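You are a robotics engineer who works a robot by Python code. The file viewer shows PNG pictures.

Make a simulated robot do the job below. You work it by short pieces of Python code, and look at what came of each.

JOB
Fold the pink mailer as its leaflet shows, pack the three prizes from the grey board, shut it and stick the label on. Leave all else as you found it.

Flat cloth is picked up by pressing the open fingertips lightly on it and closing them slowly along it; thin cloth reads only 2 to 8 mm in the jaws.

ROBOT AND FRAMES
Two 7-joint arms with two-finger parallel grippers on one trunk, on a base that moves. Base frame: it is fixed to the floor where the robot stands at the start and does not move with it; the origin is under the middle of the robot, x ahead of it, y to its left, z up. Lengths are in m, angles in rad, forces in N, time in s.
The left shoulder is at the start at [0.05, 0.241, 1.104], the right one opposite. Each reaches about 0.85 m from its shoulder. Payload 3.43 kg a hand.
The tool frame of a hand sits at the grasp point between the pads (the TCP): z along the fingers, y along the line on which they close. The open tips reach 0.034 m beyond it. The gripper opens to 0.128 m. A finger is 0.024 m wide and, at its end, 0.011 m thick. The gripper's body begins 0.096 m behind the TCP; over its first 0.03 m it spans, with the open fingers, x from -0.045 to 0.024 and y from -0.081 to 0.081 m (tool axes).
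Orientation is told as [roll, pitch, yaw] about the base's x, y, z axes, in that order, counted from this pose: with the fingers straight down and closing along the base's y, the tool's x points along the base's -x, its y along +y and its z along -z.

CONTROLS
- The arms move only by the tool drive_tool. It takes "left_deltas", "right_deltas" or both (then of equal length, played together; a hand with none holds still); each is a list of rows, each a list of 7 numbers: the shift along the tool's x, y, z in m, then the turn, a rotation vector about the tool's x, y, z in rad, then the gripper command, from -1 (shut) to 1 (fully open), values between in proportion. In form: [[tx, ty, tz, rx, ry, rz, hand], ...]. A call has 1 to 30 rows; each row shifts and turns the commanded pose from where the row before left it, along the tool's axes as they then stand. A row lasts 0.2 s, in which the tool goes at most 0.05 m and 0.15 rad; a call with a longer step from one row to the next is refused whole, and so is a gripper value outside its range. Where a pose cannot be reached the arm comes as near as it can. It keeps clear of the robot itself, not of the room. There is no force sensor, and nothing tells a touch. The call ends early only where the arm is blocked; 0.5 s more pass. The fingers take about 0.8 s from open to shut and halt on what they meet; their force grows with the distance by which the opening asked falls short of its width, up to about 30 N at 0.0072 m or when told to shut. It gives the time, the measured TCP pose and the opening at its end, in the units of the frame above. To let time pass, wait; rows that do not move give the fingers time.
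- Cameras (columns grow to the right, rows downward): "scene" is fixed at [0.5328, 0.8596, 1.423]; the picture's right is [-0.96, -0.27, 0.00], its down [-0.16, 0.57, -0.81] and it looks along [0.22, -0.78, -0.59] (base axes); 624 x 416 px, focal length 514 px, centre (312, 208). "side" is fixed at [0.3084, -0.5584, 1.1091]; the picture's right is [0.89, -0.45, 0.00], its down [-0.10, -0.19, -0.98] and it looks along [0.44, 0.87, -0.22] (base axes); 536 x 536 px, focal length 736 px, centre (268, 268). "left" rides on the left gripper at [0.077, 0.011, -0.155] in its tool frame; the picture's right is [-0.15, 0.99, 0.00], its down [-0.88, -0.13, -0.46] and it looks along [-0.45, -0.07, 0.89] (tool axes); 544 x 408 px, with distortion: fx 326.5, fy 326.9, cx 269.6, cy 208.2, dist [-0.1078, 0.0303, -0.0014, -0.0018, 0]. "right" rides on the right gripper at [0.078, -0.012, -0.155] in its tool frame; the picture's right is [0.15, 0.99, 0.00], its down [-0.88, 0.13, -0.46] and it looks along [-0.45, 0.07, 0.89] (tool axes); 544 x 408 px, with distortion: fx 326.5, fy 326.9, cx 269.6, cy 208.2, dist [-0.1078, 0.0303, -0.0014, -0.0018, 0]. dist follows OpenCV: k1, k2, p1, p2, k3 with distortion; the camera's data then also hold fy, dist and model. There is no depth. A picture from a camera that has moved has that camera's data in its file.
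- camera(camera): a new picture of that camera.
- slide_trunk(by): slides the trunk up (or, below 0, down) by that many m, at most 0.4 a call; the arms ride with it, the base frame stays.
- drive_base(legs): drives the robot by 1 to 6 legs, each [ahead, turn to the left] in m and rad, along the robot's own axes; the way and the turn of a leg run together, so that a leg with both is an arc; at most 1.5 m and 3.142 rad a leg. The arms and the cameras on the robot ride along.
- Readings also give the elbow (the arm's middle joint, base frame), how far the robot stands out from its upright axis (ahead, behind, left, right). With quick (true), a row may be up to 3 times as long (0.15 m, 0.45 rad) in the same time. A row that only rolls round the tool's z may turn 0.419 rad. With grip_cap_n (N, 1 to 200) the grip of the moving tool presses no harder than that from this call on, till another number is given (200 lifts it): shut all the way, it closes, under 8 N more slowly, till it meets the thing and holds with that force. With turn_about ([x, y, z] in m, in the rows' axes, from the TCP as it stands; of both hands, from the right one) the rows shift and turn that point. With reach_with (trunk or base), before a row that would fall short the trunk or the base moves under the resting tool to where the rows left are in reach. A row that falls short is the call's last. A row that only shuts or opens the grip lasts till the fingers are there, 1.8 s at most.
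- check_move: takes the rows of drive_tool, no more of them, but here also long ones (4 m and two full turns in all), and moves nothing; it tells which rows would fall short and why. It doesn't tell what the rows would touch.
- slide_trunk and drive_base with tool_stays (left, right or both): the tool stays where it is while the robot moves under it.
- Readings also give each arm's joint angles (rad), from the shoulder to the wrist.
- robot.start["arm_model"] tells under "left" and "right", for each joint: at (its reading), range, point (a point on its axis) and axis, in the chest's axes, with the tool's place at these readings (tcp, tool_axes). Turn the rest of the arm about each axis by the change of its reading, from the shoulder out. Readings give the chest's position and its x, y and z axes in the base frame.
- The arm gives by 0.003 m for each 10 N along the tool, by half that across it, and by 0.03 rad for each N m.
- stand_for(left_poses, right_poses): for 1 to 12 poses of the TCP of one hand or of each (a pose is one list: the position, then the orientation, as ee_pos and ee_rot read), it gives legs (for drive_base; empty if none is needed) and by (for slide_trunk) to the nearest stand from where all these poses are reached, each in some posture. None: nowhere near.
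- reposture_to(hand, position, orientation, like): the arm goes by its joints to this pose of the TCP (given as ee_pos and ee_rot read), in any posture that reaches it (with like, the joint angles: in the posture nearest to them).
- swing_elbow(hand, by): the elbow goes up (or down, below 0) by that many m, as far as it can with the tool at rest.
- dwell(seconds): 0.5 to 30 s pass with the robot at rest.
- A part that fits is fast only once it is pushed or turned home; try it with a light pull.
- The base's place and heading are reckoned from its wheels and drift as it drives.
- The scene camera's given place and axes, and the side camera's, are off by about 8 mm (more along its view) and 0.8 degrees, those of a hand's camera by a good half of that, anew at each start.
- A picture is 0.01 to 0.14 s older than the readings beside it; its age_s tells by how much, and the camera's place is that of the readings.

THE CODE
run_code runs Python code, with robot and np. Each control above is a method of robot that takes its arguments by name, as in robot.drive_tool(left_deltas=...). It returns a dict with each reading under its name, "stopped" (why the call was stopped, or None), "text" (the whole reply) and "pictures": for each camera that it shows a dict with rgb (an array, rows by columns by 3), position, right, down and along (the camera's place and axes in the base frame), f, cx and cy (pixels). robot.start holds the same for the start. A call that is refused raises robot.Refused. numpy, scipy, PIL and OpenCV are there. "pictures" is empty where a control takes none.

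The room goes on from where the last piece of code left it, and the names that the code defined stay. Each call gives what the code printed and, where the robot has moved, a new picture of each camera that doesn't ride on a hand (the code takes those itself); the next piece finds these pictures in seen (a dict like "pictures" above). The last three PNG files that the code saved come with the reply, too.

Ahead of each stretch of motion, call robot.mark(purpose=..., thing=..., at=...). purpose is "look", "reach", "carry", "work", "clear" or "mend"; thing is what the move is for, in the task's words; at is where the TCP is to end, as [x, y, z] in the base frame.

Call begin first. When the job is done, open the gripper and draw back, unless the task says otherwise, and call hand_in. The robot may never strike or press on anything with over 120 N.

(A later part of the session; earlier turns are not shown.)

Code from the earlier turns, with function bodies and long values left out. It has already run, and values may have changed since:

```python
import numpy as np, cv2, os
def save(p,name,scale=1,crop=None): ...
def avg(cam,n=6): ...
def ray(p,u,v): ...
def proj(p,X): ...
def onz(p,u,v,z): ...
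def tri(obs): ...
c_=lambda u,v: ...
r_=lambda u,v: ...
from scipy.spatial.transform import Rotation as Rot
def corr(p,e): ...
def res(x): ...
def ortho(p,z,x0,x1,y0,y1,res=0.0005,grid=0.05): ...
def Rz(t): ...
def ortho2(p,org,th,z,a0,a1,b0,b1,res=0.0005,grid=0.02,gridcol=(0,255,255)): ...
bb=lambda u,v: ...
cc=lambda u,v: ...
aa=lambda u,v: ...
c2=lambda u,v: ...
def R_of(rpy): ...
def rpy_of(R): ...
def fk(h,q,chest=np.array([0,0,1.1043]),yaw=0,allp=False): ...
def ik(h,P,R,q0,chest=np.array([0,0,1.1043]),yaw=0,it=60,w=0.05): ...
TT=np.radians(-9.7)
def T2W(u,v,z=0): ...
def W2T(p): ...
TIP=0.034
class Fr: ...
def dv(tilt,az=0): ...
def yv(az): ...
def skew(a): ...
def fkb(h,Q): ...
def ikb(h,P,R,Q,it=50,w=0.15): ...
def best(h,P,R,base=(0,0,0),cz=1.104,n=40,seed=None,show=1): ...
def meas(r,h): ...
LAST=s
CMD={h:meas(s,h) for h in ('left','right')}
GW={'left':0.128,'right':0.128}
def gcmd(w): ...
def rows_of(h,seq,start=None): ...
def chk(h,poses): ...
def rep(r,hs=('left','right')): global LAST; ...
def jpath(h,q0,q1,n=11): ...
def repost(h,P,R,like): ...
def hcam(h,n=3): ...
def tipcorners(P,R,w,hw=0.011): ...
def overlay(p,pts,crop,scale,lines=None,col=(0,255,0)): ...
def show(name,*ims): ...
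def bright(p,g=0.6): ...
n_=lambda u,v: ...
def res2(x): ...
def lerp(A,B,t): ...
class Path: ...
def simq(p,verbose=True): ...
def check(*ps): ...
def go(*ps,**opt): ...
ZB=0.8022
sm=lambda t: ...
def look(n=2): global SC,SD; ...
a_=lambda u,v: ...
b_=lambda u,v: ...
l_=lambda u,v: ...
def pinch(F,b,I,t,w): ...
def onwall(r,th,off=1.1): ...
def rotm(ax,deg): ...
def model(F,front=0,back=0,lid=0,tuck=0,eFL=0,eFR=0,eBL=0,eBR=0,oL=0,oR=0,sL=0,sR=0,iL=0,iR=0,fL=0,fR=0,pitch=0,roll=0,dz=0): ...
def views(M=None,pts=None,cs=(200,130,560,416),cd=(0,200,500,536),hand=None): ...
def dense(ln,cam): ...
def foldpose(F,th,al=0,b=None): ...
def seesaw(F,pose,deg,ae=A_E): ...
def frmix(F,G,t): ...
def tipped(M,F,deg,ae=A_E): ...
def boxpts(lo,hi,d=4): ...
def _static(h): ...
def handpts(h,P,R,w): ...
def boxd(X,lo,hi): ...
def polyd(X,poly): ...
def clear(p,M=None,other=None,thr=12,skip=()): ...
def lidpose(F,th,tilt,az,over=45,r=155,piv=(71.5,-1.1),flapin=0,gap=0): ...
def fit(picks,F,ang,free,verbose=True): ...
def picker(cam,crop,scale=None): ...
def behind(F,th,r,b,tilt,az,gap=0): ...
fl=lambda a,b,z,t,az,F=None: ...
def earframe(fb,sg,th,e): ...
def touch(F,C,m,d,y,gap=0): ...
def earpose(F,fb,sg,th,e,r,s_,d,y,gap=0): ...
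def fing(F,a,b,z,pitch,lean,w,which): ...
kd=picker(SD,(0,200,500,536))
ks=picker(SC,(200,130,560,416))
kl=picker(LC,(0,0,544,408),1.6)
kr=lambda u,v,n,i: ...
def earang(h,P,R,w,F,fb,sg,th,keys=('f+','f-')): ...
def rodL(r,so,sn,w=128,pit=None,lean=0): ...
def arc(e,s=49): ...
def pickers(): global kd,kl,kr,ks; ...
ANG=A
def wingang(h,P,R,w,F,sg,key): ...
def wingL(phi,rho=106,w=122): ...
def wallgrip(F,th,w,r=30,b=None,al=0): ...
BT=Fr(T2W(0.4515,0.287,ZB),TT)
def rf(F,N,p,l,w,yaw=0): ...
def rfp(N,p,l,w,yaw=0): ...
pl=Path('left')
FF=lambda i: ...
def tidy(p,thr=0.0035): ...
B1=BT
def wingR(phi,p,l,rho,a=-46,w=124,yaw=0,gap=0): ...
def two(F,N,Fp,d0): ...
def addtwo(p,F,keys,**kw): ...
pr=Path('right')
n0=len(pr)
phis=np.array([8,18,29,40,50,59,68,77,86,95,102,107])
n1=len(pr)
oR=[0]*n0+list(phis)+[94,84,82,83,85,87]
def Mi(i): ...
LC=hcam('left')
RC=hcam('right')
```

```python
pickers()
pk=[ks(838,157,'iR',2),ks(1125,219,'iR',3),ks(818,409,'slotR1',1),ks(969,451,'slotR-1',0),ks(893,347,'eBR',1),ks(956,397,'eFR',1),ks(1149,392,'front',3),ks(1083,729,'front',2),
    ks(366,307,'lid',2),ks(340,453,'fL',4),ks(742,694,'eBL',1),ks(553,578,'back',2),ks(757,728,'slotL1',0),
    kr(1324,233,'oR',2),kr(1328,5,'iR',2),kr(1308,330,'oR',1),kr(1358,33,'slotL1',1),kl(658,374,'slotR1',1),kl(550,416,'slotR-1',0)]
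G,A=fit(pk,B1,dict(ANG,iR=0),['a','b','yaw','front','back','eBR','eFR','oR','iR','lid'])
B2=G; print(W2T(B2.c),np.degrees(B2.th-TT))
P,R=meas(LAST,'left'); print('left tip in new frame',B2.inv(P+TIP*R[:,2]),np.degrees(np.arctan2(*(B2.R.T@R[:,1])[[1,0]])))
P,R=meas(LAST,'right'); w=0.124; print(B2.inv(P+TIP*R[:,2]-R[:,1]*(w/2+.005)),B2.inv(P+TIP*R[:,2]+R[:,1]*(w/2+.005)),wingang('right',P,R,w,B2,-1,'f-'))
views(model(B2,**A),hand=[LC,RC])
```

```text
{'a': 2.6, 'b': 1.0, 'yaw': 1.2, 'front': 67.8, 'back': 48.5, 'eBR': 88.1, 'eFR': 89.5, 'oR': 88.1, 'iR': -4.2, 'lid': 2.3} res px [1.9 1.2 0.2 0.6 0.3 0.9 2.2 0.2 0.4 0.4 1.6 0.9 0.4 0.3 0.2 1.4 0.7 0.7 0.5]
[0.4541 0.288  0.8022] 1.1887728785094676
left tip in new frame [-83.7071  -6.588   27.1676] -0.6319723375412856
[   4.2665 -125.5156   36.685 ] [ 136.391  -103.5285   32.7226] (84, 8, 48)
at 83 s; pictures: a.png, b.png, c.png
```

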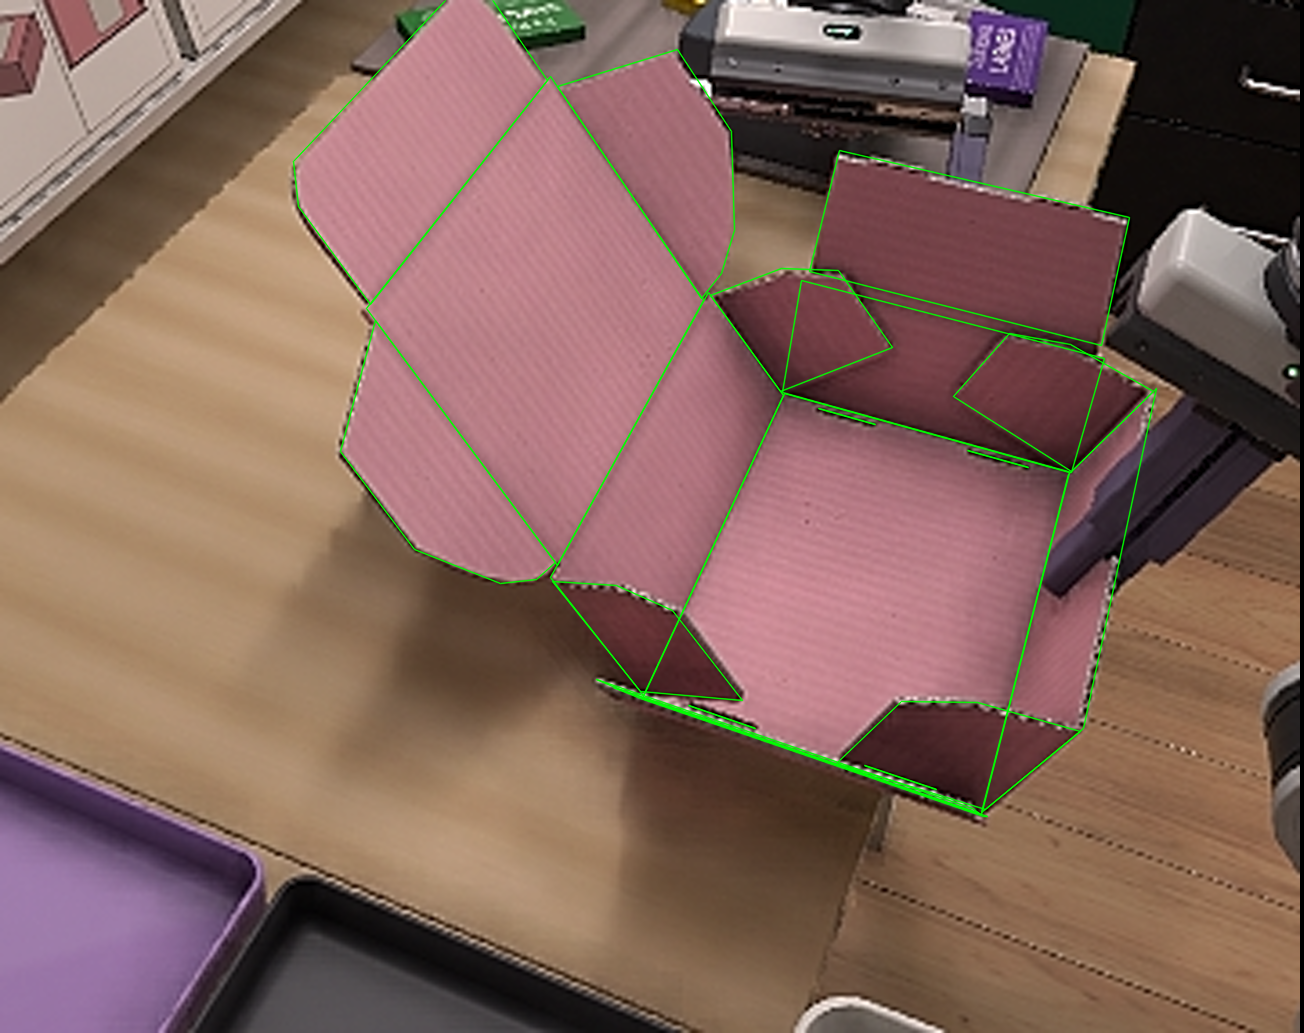

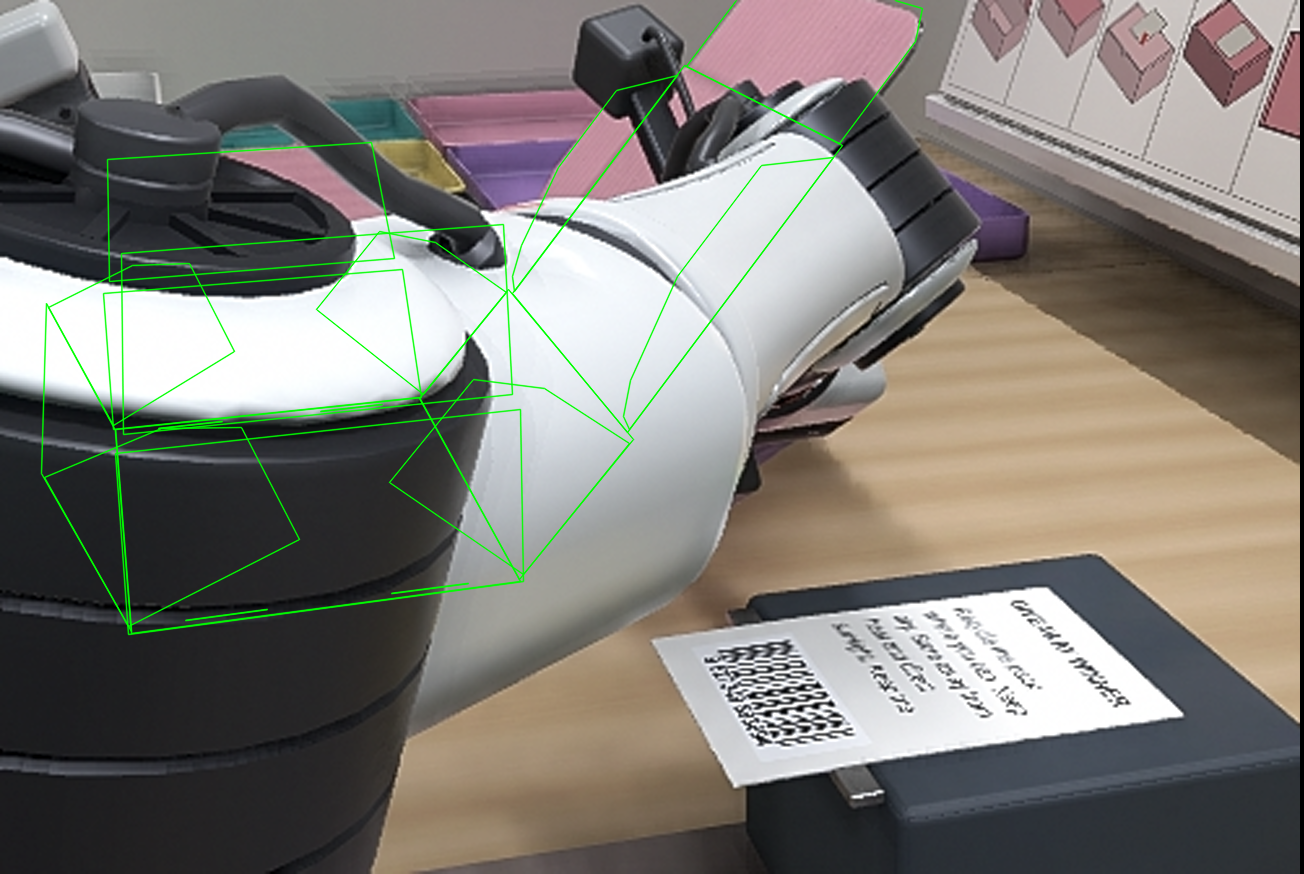

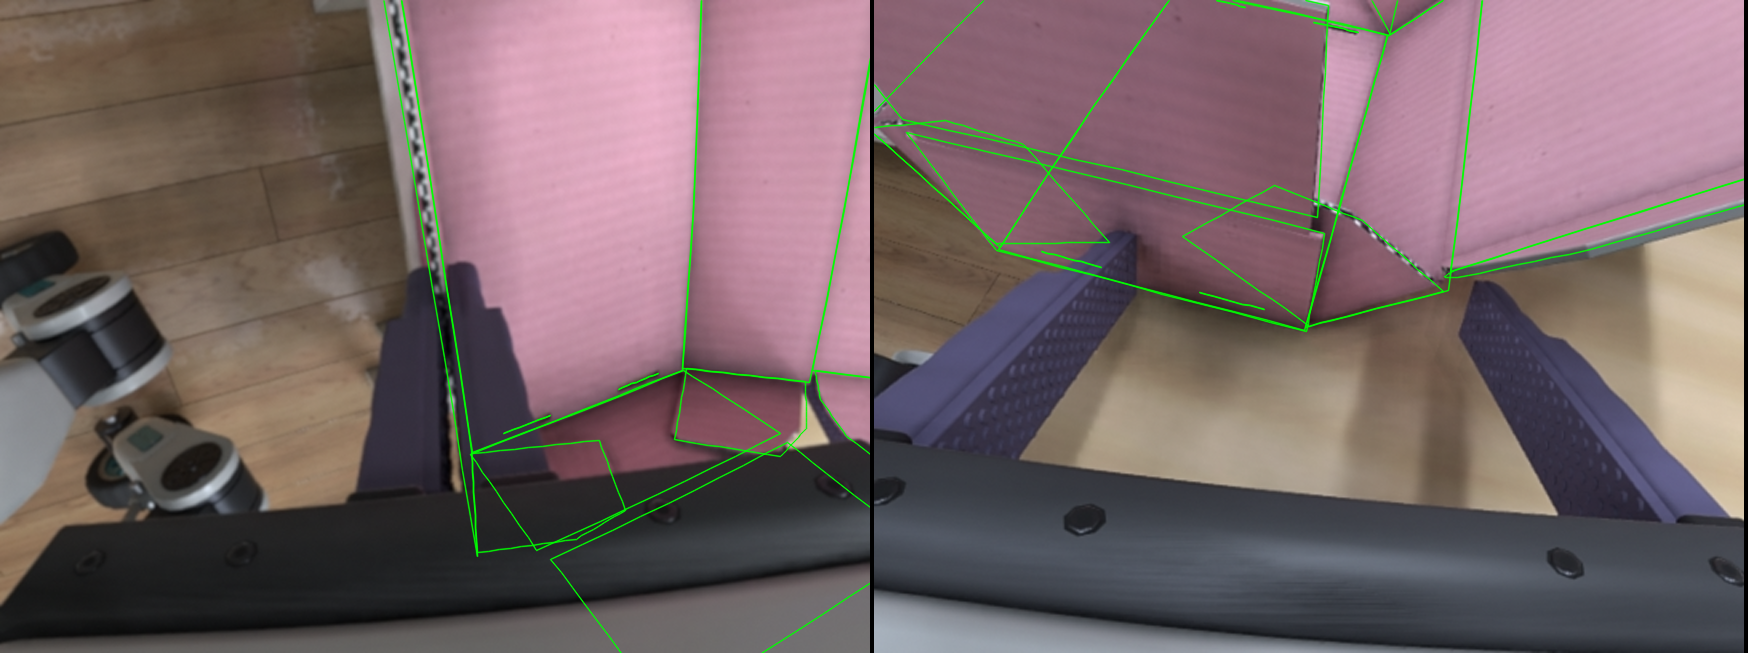

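```python
ANG=dict(A); B1=Fr(T2W(0.4530,0.2878,ZB),TT+np.radians(0.8))
def backang(P,R,w,F,h='right',key='f+'):
    X=F.inv(handpts(h,P,R,w)[key]); x=X[:,0]-71.5; z=X[:,2]+1.1; r=np.hypot(x,z)
    k=abs(X[:,1])<np.where(r<69,110.5,102.5)
    if not k.any(): return None
    a=np.degrees(np.arctan2(z[k],x[k])+1.1/r[k]); i=a.argmax(); return round(a[i],1),round(r[k][i])
def panel(psi,sg=-1,o=90):
    "apex (b,z), direction and outer normal of the inner panel, rolled by psi"
    s=np.radians(psi*0.54+o-90); p=np.radians(psi+o-90); f=np.radians(o)
    top=np.array([0,sg*(112.5+71*np.cos(f)),-1.1+71*np.sin(f)]); ap=top+5.5*np.array([0,-sg*np.sin(s),np.cos(s)])
    return ap,np.array([0,-sg*np.sin(p),np.cos(p)]),np.array([0,sg*np.cos(p),np.sin(p)])
def rollkey(psi,l,a,th,db,tilt=57,dz=0):
    ap,u,m=panel(psi); N=ap+l*u+(a,0,0)+8*m; Fp=np.array([110.,N[1]+db,N[2]+dz])
    for _ in range(6):
        (P,R),w=two(B1,N,Fp,dv(tilt,90)); X=B1.inv(handpts('right',P,R,w)['f-'])-ap; k=(X@u>0)&(X@u<68)
        s=m*(1.1-(X[k]@m).min()); N=N+s; Fp=Fp+s
        (P,R),w=two(B1,N,Fp,dv(tilt,90)); t,r_=backang(P,R,w,B1); Fp[0]+=np.radians(t-th)*r_
    return N,Fp,dv(tilt,90)
KA=[((4,-122,70),(112,-96,66),dv(56,90)),rollkey(-4,44,-2,72,27,dz=-12),rollkey(20,52,-2,73,14,dz=-12),rollkey(45,50,2,75,6,dz=-10)]
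KB=[rollkey(62,46,9,82,3,dz=-6),rollkey(80,42,14,89,0),rollkey(105,38,15,90,0)]
for k in KA+KB: print(np.round(k[0]),np.round(k[1]))
pl=Path('left')
for t in np.linspace(70,91.5,5)[1:]: pl.to(wallgrip(BT,t,0),n=1)
pr=Path('right'); addtwo(pr,B1,KA[:2],n=5); n0=len(pr); addtwo(pr,B1,KA[2:],n=4); n1=len(pr); addtwo(pr,B1,KB,n=6); tidy(pr)
psis=[-4]*n0+[8,20,33,45]+[54,63,72,82,93,105]
ths=[backang(*s,B1)[0] for s in pr.seq]
for i,(P,R,w) in enumerate(pr.seq): print(i,np.round(B1.inv(P+TIP*R[:,2]-R[:,1]*(w/2+.005))),np.round(B1.inv(P+TIP*R[:,2]+R[:,1]*(w/2+.005))),round(w*1000),backang(P,R,w,B1),wingang('right',P,R,w,B1,-1,'f-'))
def Mi(i): return model(B1,**dict(ANG,lid=0,front=min(90,70+5*(i+1)),back=ths[i],oR=90,sR=psis[i]*0.54,iR=psis[i]*0.46,eFR=90,eBR=90,eFL=88,eBL=80))
clear(pr,Mi,other=pl,thr=10,skip=('iR','oR','lid','back'))
for i in range(len(pr)):
    M=Mi(i); E=np.vstack([np.linspace(a,b,20) for a,b in zip(M['iR'],M['iR'][1:])]); print(round(polyd(E,M['fR']).min()*1000),end=' ')
print(); check(pl,pr)
```

```text
[   4 -122   70] [112 -96  66]
[  -2. -125.  119.] [116. -98. 107.]
[ -2. -98. 126.] [116. -84. 114.]
[  2. -78. 113.] [110. -72. 103.]
[  9. -72. 103.] [ 93. -69.  97.]
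[ 14. -69.  91.] [ 80. -69.  91.]
[ 15. -68.  75.] [ 78. -68.  75.]
0 [   5. -123.   50.] [127. -98.  47.] 114 (np.float64(52.3), 82) (88, 9, 61)
1 [   4. -122.   66.] [117. -97.  62.] 106 (np.float64(62.8), 90) (88, 8, 77)
2 [   2. -123.   83.] [115. -97.  77.] 106 (np.float64(67.7), 103) (88, 6, 94)
3 [   1. -124.  101.] [114. -98.  92.] 106 (np.float64(71.0), 110) (88, 5, 112)
4 [  -2. -125.  119.] [116. -98. 107.] 112 (np.float64(72.0), 125) (88, 2, 129)
5 [  -3. -114.  122.] [117. -92. 109.] 112 (np.float64(72.1), 128) (92, 2, 132)
6 [  -3. -103.  124.] [117. -86. 111.] 112 (np.float64(72.2), 143) (97, 2, 135)
7 [ -1. -91. 121.] [114. -80. 110.] 105 (np.float64(73.6), 146) (102, 5, 135)
8 [  2. -78. 113.] [110. -72. 103.] 98 (np.float64(75.0), 143) (109, 8, 131)
9 [  7. -74. 106.] [ 98. -70.  99.] 82 (np.float64(79.7), 138) (111, 12, 125)
10 [ 10. -72. 100.] [ 90. -69.  96.] 71 (np.float64(83.2), 133) (113, 15, 121)
11 [ 12. -70.  96.] [ 86. -69.  94.] 64 (np.float64(85.7), 130) (114, 17, 118)
12 [ 13. -69.  91.] [ 81. -69.  90.] 58 (np.float64(88.0), 127) (116, 18, 113)
13 [ 15. -69.  83.] [ 78. -69.  83.] 53 (np.float64(89.9), 119) (118, 20, 107)
14 [ 15. -68.  75.] [ 78. -68.  75.] 53 (np.float64(90.0), 66) (121, 20, 100)
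   right ('f+', 'fR') [(0, 0), (1, 0), (2, 0), (3, 1), (4, 1), (5, 1), (6, 0), (7, 0), (8, 0), (9, 0), (10, 0), (11, 0), (12, 0), (13, 0), (14, 0)]
   right ('f-', 'fR') [(13, 9), (14, 9)]
38 25 18 14 13 13 13 12 10 5 2 0 0 -1 -1 
left 4 rows; model: worst margin 0.26 err 0.0000 end q [ 1.68  0.85 -1.7   1.93  1.64 -1.51 -0.68]
right 15 rows; model: worst margin 0.77 err 0.0000 end q [ 1.36  0.41 -1.51  1.49 -1.27  0.62 -0.61]
every row is in reach
at 83 s; pictures: scene, side
```

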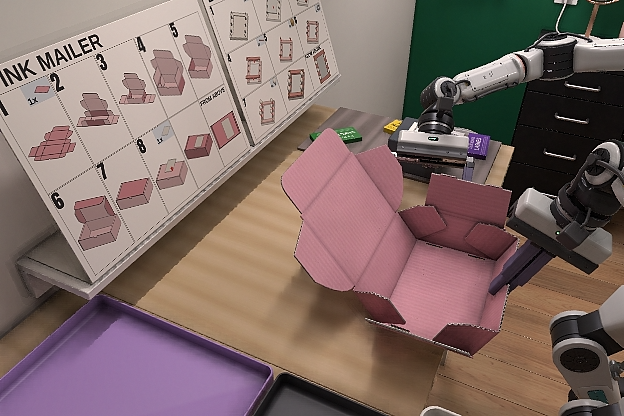

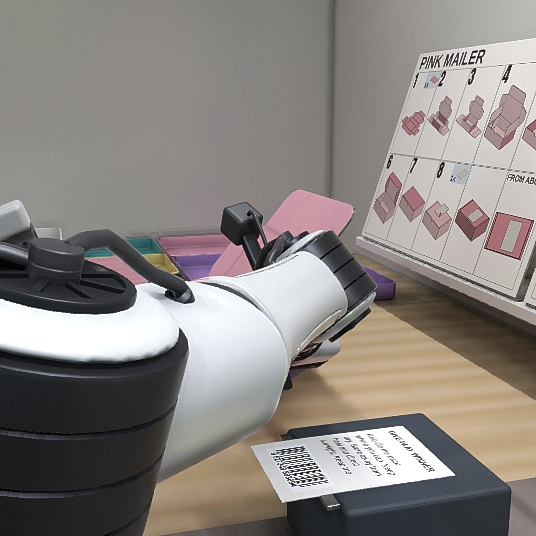

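```python
KA=[((4,-122,70),(112,-96,66),dv(56,90)),rollkey(-4,44,-2,72,27,dz=-12),rollkey(20,52,-2,73,14,dz=-12),rollkey(45,50,2,75,6,dz=-10)]
pl=Path('left')
for t in np.linspace(70,91.5,6)[1:]: pl.to(wallgrip(BT,t,0),n=1)
pr=Path('right'); addtwo(pr,B1,KA[:2],n=6); addtwo(pr,B1,KA[2:],n=5)
# keep the opening from reversing: steady closing only
ws=np.minimum.accumulate([s[2] for s in pr.seq]); ws=np.maximum(ws,0.0)
wlist=[0.118,0.112,0.108,0.108,0.108,0.108,0.108,0.108,0.108,0.104,0.098]
seq=[]
for (P,R,w),w2 in zip(pr.seq,wlist): seq.append((P+R[:,1]*(w-w2)/2,R,w2))
pr.seq=seq; pr.cur=seq[-1]
for i,(P,R,w) in enumerate(pr.seq): print(i,np.round(B1.inv(P+TIP*R[:,2]-R[:,1]*(w/2+.005))),round(w*1000),backang(P,R,w,B1),wingang('right',P,R,w,B1,-1,'f-'))
robot.mark(purpose='work',thing='walls and right inner wall of the pink mailer',at=[float(x) for x in pr.cur[0]])
r=go(pl,pr)
look(); LC=hcam('left'); RC=hcam('right')
ANG.update(lid=0,front=90,back=75,oR=90,sR=24,iR=21,eFR=90,eBR=90,eFL=88,eBL=78)
views(model(B1,**ANG),hand=[LC,RC])
```

```text
0 [   3. -123.   48.] 118 (np.float64(50.2), 81) (87, 7, 59)
1 [   1. -123.   61.] 112 (np.float64(59.6), 87) (88, 5, 72)
2 [   0. -123.   75.] 108 (np.float64(66.0), 96) (88, 4, 86)
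3 [  -1. -124.   89.] 108 (np.float64(69.1), 100) (88, 3, 100)
4 [   1. -124.  104.] 108 (np.float64(70.8), 113) (88, 5, 115)
5 [   2. -124.  118.] 108 (np.float64(72.0), 125) (88, 6, 129)
6 [   1. -116.  121.] 108 (np.float64(72.3), 127) (92, 6, 131)
7 [   0. -107.  123.] 108 (np.float64(72.5), 129) (95, 5, 134)
8 [ -1. -98. 123.] 108 (np.float64(73.0), 144) (99, 4, 136)
9 [  0. -88. 120.] 104 (np.float64(73.8), 145) (103, 5, 134)
10 [  2. -78. 113.] 98 (np.float64(75.0), 143) (109, 8, 131)
left t 85.8 err mm [ 2.   0.8 -0.2] rot [-0.001 -0.002  0.006] open 0.0027 q [ 1.71  0.86 -1.75  1.92  1.65 -1.48 -0.68]
right t 85.8 err mm [ 0.8 -2.   0.4] rot [-0.002 -0.     0.006] open 0.0978 q [ 1.41  0.38 -1.47  1.35 -1.02  0.79 -0.77]
chest [0.0004, 0.0001, 1.1043]
at 86 s; pictures: scene, side, a.png, b.png, c.png
```

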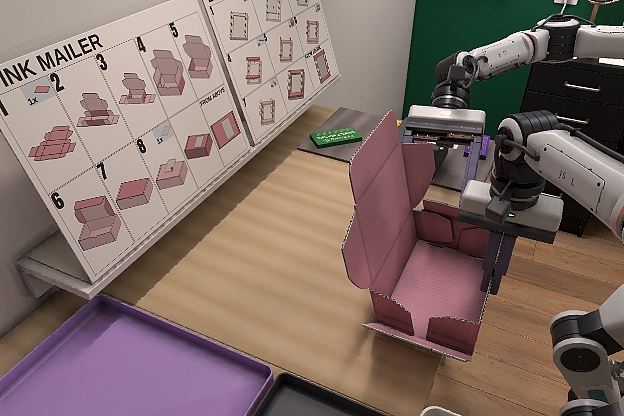

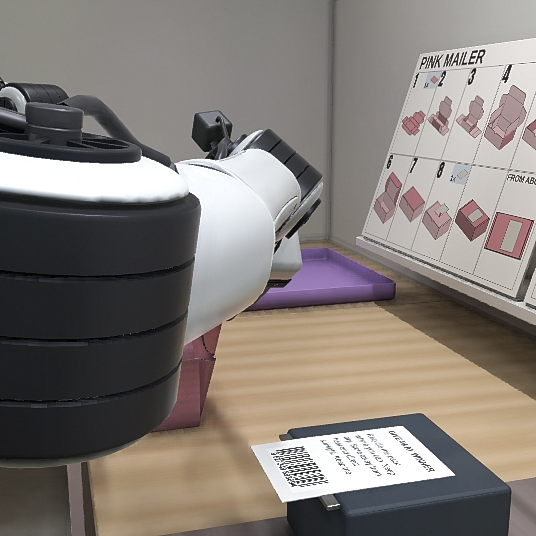

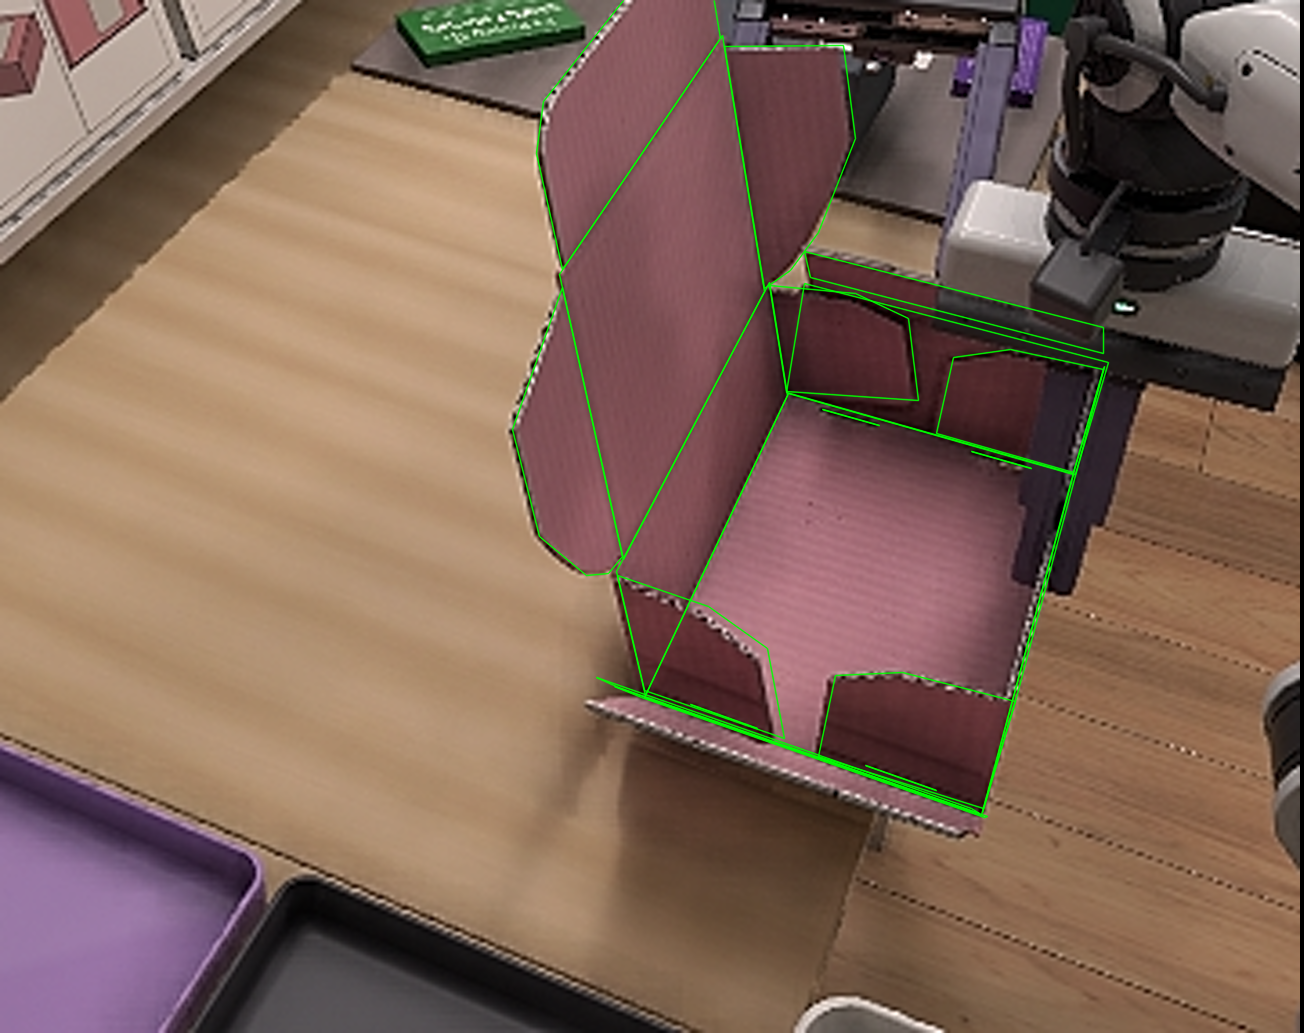

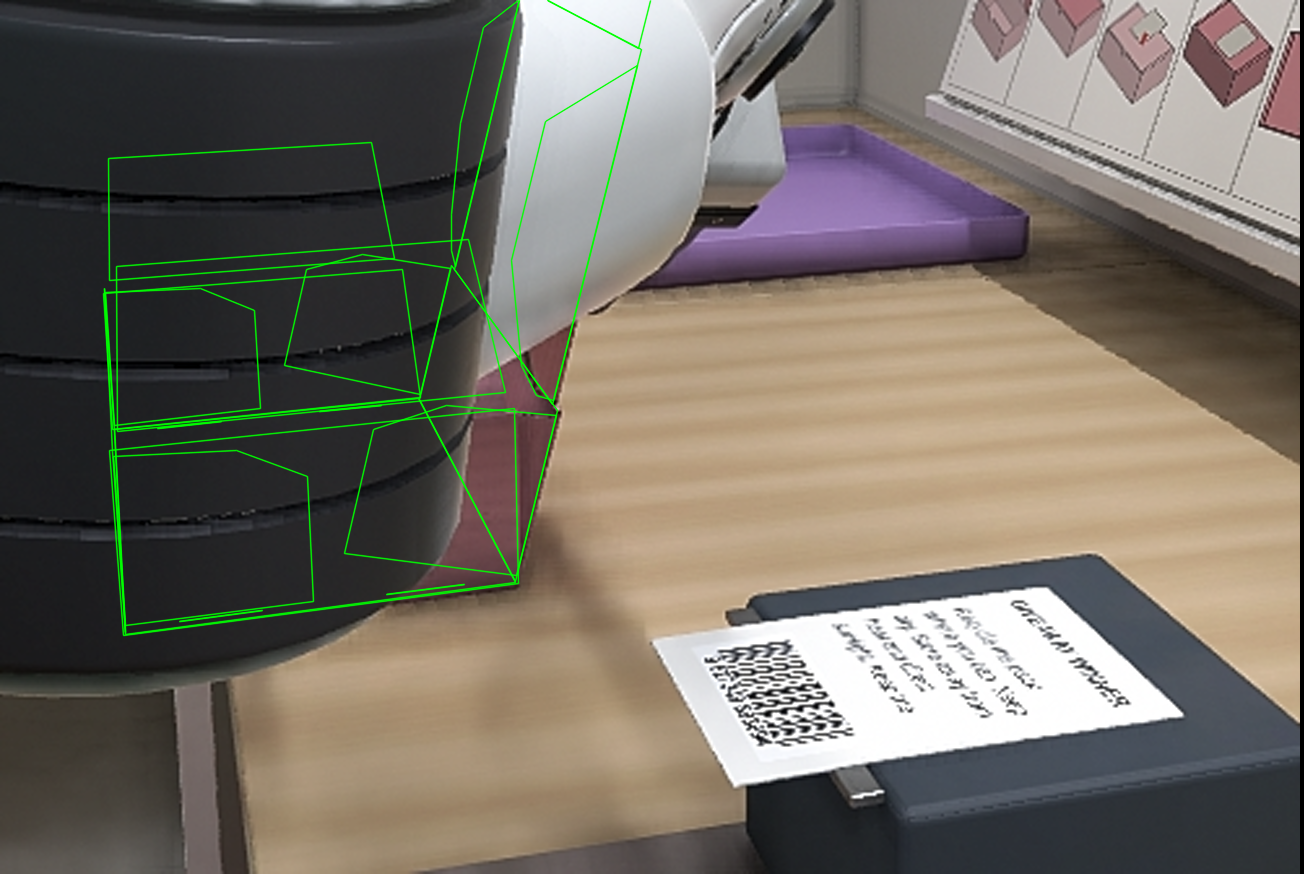

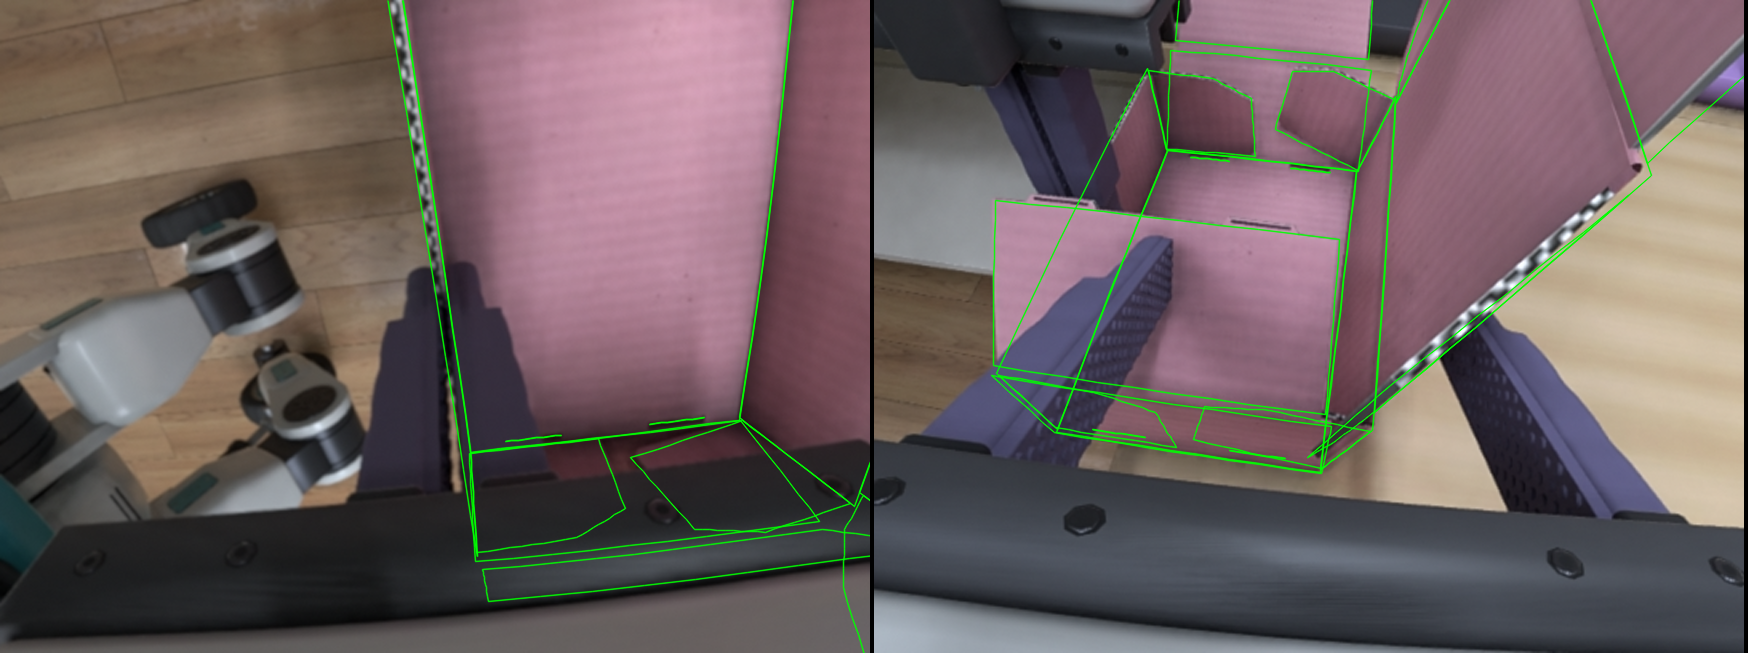

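```python
KB=[rollkey(65,46,8,80,3,dz=-6),rollkey(85,42,13,85,0,dz=-3),rollkey(108,38,15,87,0,dz=-3)]
pr=Path('right'); addtwo(pr,B1,KB,n=6); tidy(pr)
for i,(P,R,w) in enumerate(pr.seq): print(i,np.round(B1.inv(P+TIP*R[:,2]-R[:,1]*(w/2+.005))),round(w*1000,1),backang(P,R,w,B1))
robot.mark(purpose='work',thing='right inner wall of the pink mailer',at=[float(x) for x in pr.cur[0]])
r=go(pr)
look(); LC=hcam('left'); RC=hcam('right')
ANG.update(back=87,sR=58,iR=50,eBL=86,oL=45)
views(model(B1,**ANG),hand=[LC,RC])
```

```text
0 [  5. -74. 107.] 88.2 (np.float64(77.6), 139)
1 [  8. -71. 100.] 78.6 (np.float64(80.3), 133)
2 [ 11. -69.  93.] 70.2 (np.float64(82.9), 128)
3 [ 13. -68.  86.] 63.8 (np.float64(84.9), 122)
4 [ 16. -68.  80.] 56.6 (np.float64(86.9), 115)
5 [ 15. -68.  73.] 56.6 (np.float64(87.0), 109)
left t 87.4 err mm [ 1.1 -0.5  1.1] rot [-0.003 -0.004  0.003] open 0.0027 q [ 1.71  0.85 -1.75  1.93  1.65 -1.48 -0.68]
right t 87.4 err mm [ 1.2 -1.3  1.8] rot [ 0.005  0.004 -0.002] open 0.0566 q [ 1.4   0.4  -1.58  1.44 -1.11  0.6  -0.68]
chest [-0.0007, 0.0002, 1.1034]
at 87 s; pictures: scene, side, a.png, b.png, c.png
```

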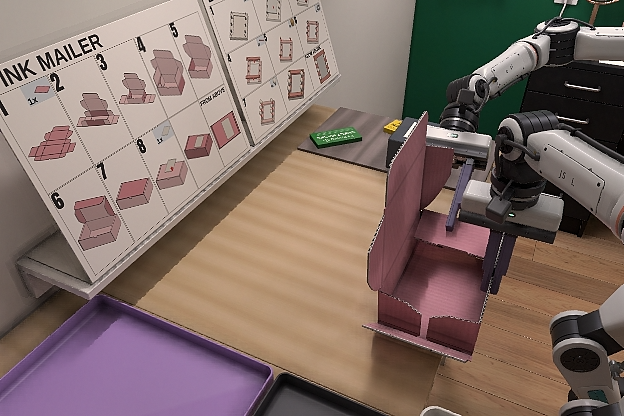

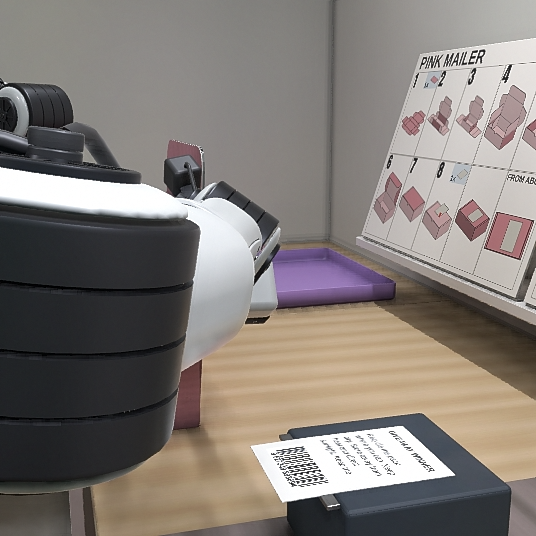

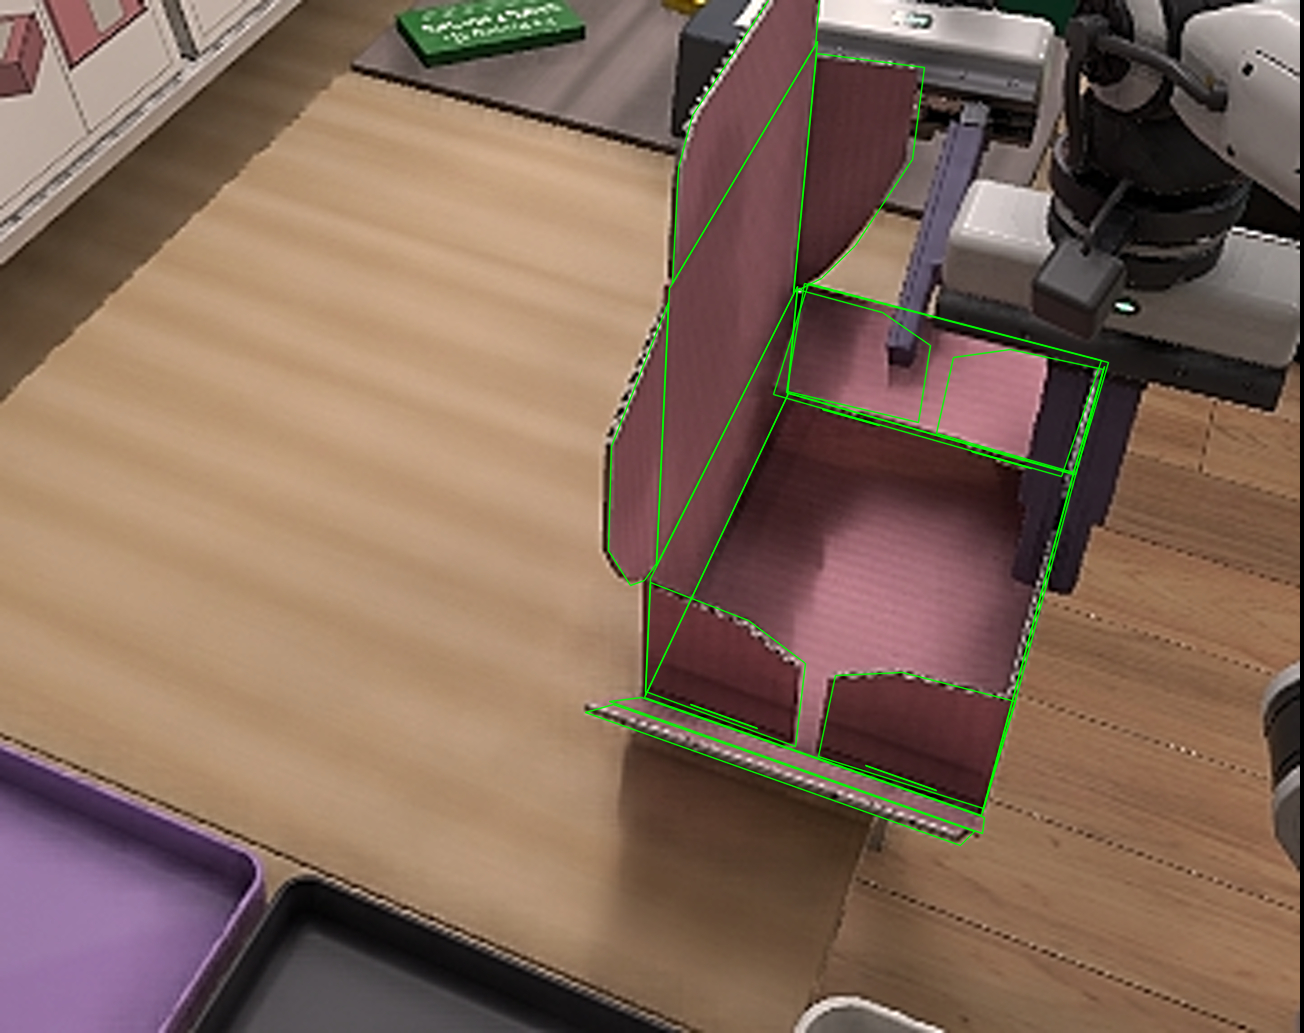

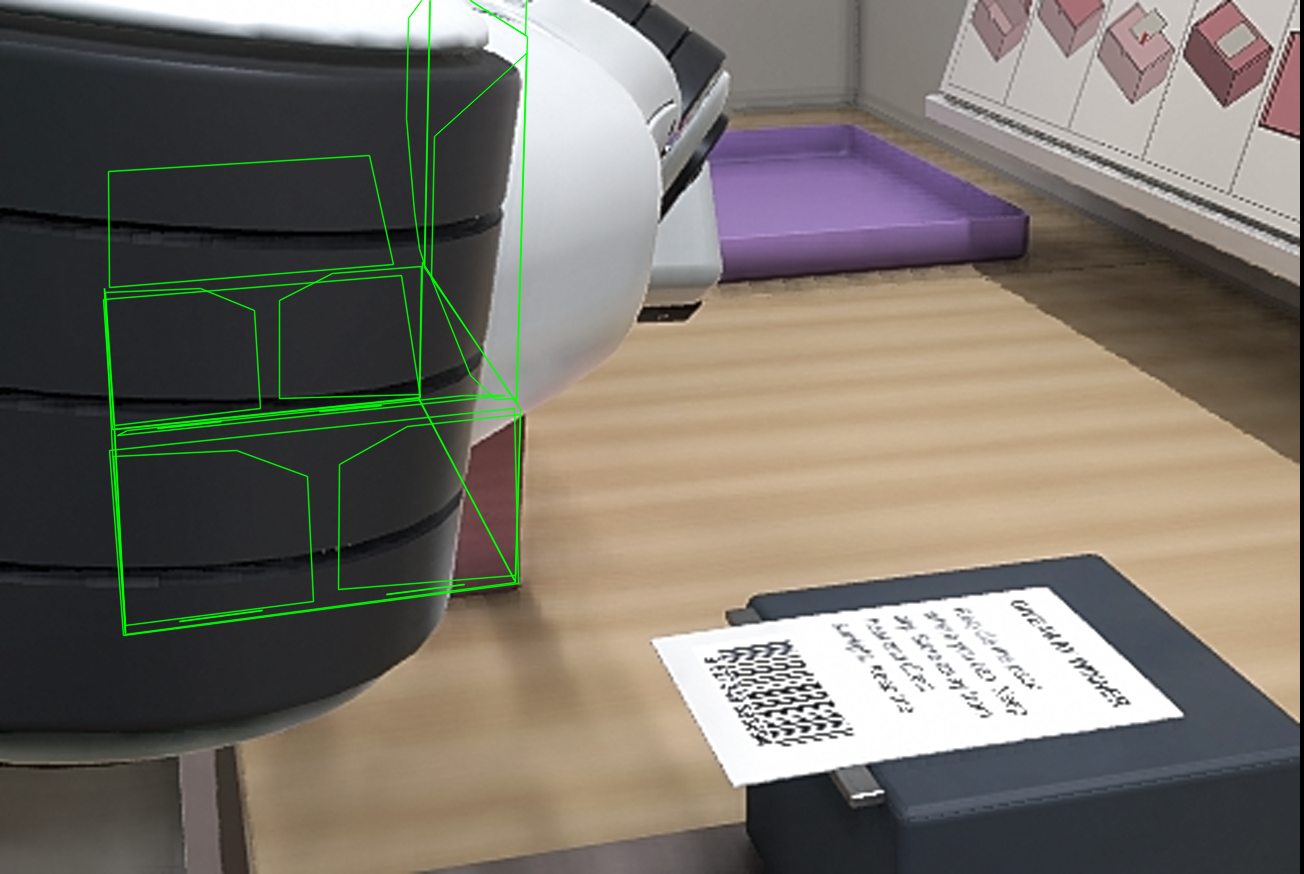

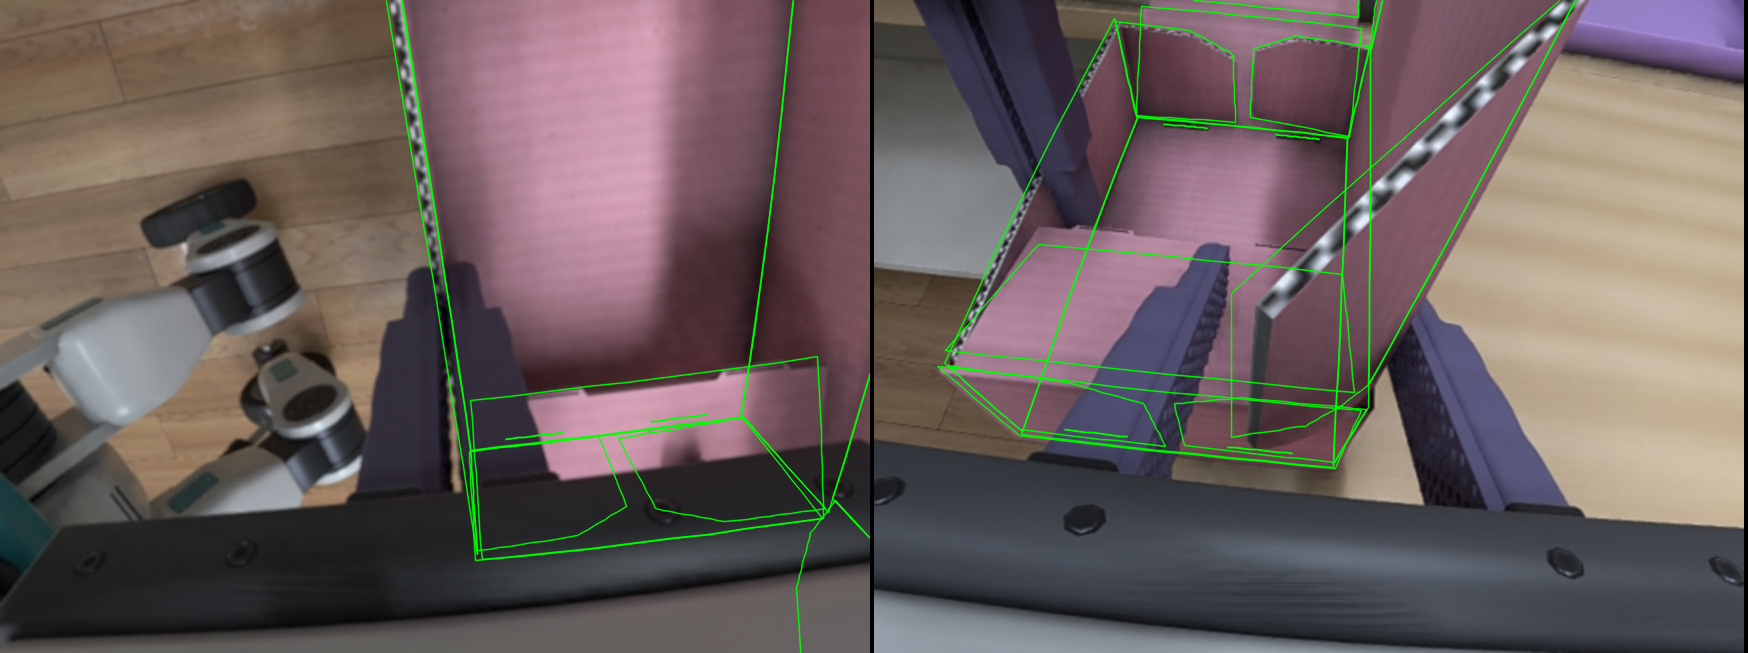

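```python
pickers()
save(RC,'d.png',3,(20,100,380,310)); 
pk=[kr(1041,227,'iR',3),kl(826,368,'iR',2),kr(940,372,'oR',3),ks(778,385,'iR',2),kr(1164,126,'slotL-1',1),kr(1319,139,'slotL1',1),ks(668,290,'lid',2),ks(606,442,'fL',4),ks(651,582,'back',2),ks(1012,701,'front',2),
    kr(1115,24,'front',2),kr(1022,436,'oR',0),kr(1336,468,'oR',1),kd(517,586,'oR',1),kd(524,414,'back',3),ks(924,68,'fR',4)]
G,A=fit(pk,B1,dict(ANG),['a','b','yaw','front','back','oR','iR','fR'])
print(W2T(G.c),np.degrees(G.th-TT))
M=model(G,**A); print(np.round(B1.inv(M['iR']),1))
show('c.png',*[overlay(h,None,(0,0,544,408),1.6,dense(list(M.values()),h)) for h in (LC,RC)])
```

```text
{'a': 0.6, 'b': -0.3, 'yaw': 0.1, 'front': 90.3, 'back': 86.8, 'oR': 88.8, 'iR': 45.1, 'fR': 44.9} res px [6.  3.  1.8 1.3 1.2 0.5 0.9 1.  1.5 1.5 3.6 1.4 0.4 1.8 2.1 0. ]
[0.4536 0.2875 0.8022] 0.8741146361410782
[[ -68.8 -109.7   72.9]
 [  70.2 -109.5   72.9]
 [  66.6  -43.5   58.9]
 [ -65.4  -43.7   58.9]
 [ -68.8 -109.7   72.9]]
at 87 s; pictures: d.png, c.png
```

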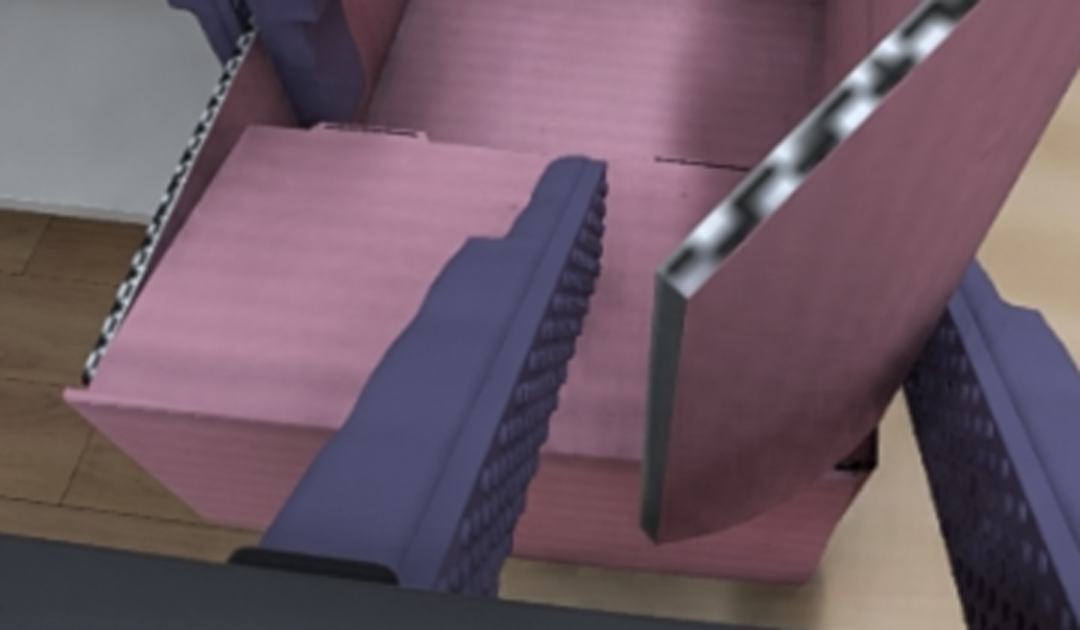

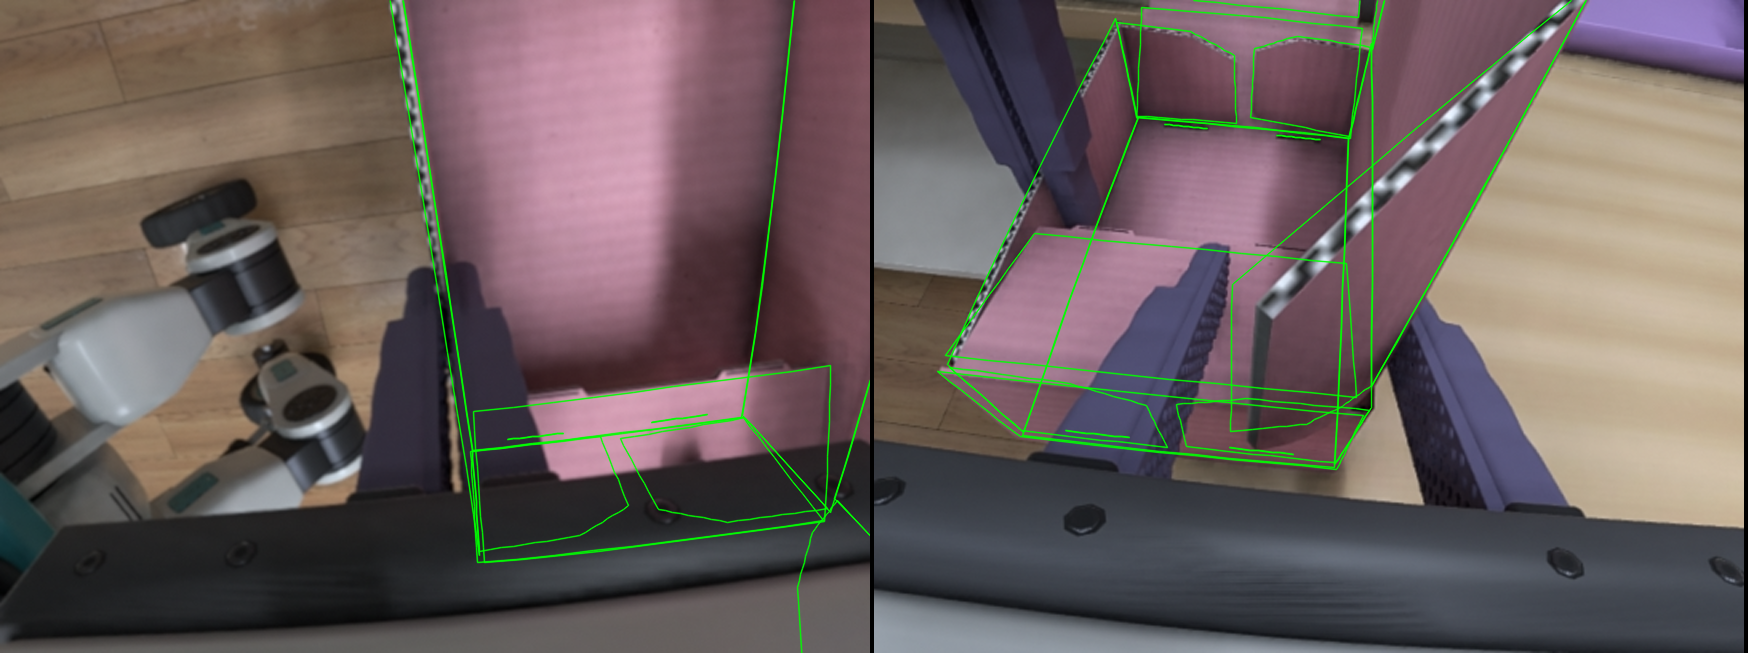

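```python
ANG=dict(A); ANG.update(sR=85,iR=16); B1=G
dn=(0,0,-1)
pl=Path('left')
pl.to(*two(B1,(-78.2,-8,31),(-55,-8,34),dn),n=1)
addtwo(pl,B1,[((-77.8,-12,42),(-24,-12,70),dn),((-77.4,-48,45),(-18,-52,74),dn),((-77.4,-52,40),(-16,-54,65),dn)],n=7); tidy(pl)
for i,(P,R,w) in enumerate(pl.seq):
    X=B1.inv(handpts('left',P,R,w)['f-']); k=X[:,2]<68
    print(i,np.round(B1.inv(P+TIP*R[:,2]-R[:,1]*(w/2+.005))),np.round(B1.inv(P+TIP*R[:,2]+R[:,1]*(w/2+.005))),round(w*1000,1),'near max a %.1f'%X[k,0].max(),round(np.linalg.norm(Rot.from_matrix((pl.seq[i-1][1] if i else CMD['left'][1]).T@R).as_rotvec()),3))
clear(pl,model(B1,**ANG),thr=12,skip=('front',)); check(pl)
```

```text
0 [-78.  -8.  31.] [-55.  -8.  34.] 13.4 near max a -73.2 0.156
1 [-79.  -9.  34.] [-48.  -9.  40.] 20.7 near max a -73.7 0.069
2 [-79. -10.  37.] [-42. -10.  47.] 28.1 near max a -74.0 0.069
3 [-79. -11.  39.] [-36. -11.  54.] 35.4 near max a -74.0 0.069
4 [-78. -13.  41.] [-30. -13.  62.] 43.2 near max a -73.8 0.069
5 [-78. -24.  43.] [-22. -25.  71.] 52.1 near max a -73.0 0.064
6 [-78. -44.  44.] [-18. -47.  73.] 56.3 near max a -72.7 0.037
7 [-77. -52.  40.] [-16. -54.  65.] 56.3 near max a -72.4 0.065
   left ('f+', 'iR') [(5, 10), (6, 7), (7, -1)]
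   left ('f-', 'iR') [(6, 11), (7, 11)]
left 8 rows; model: worst margin 0.17 err 0.0000 end q [ 1.64  0.89 -1.65  2.25  1.23 -1.38 -0.35]
every row is in reach
at 87 s; pictures: scene, side
```

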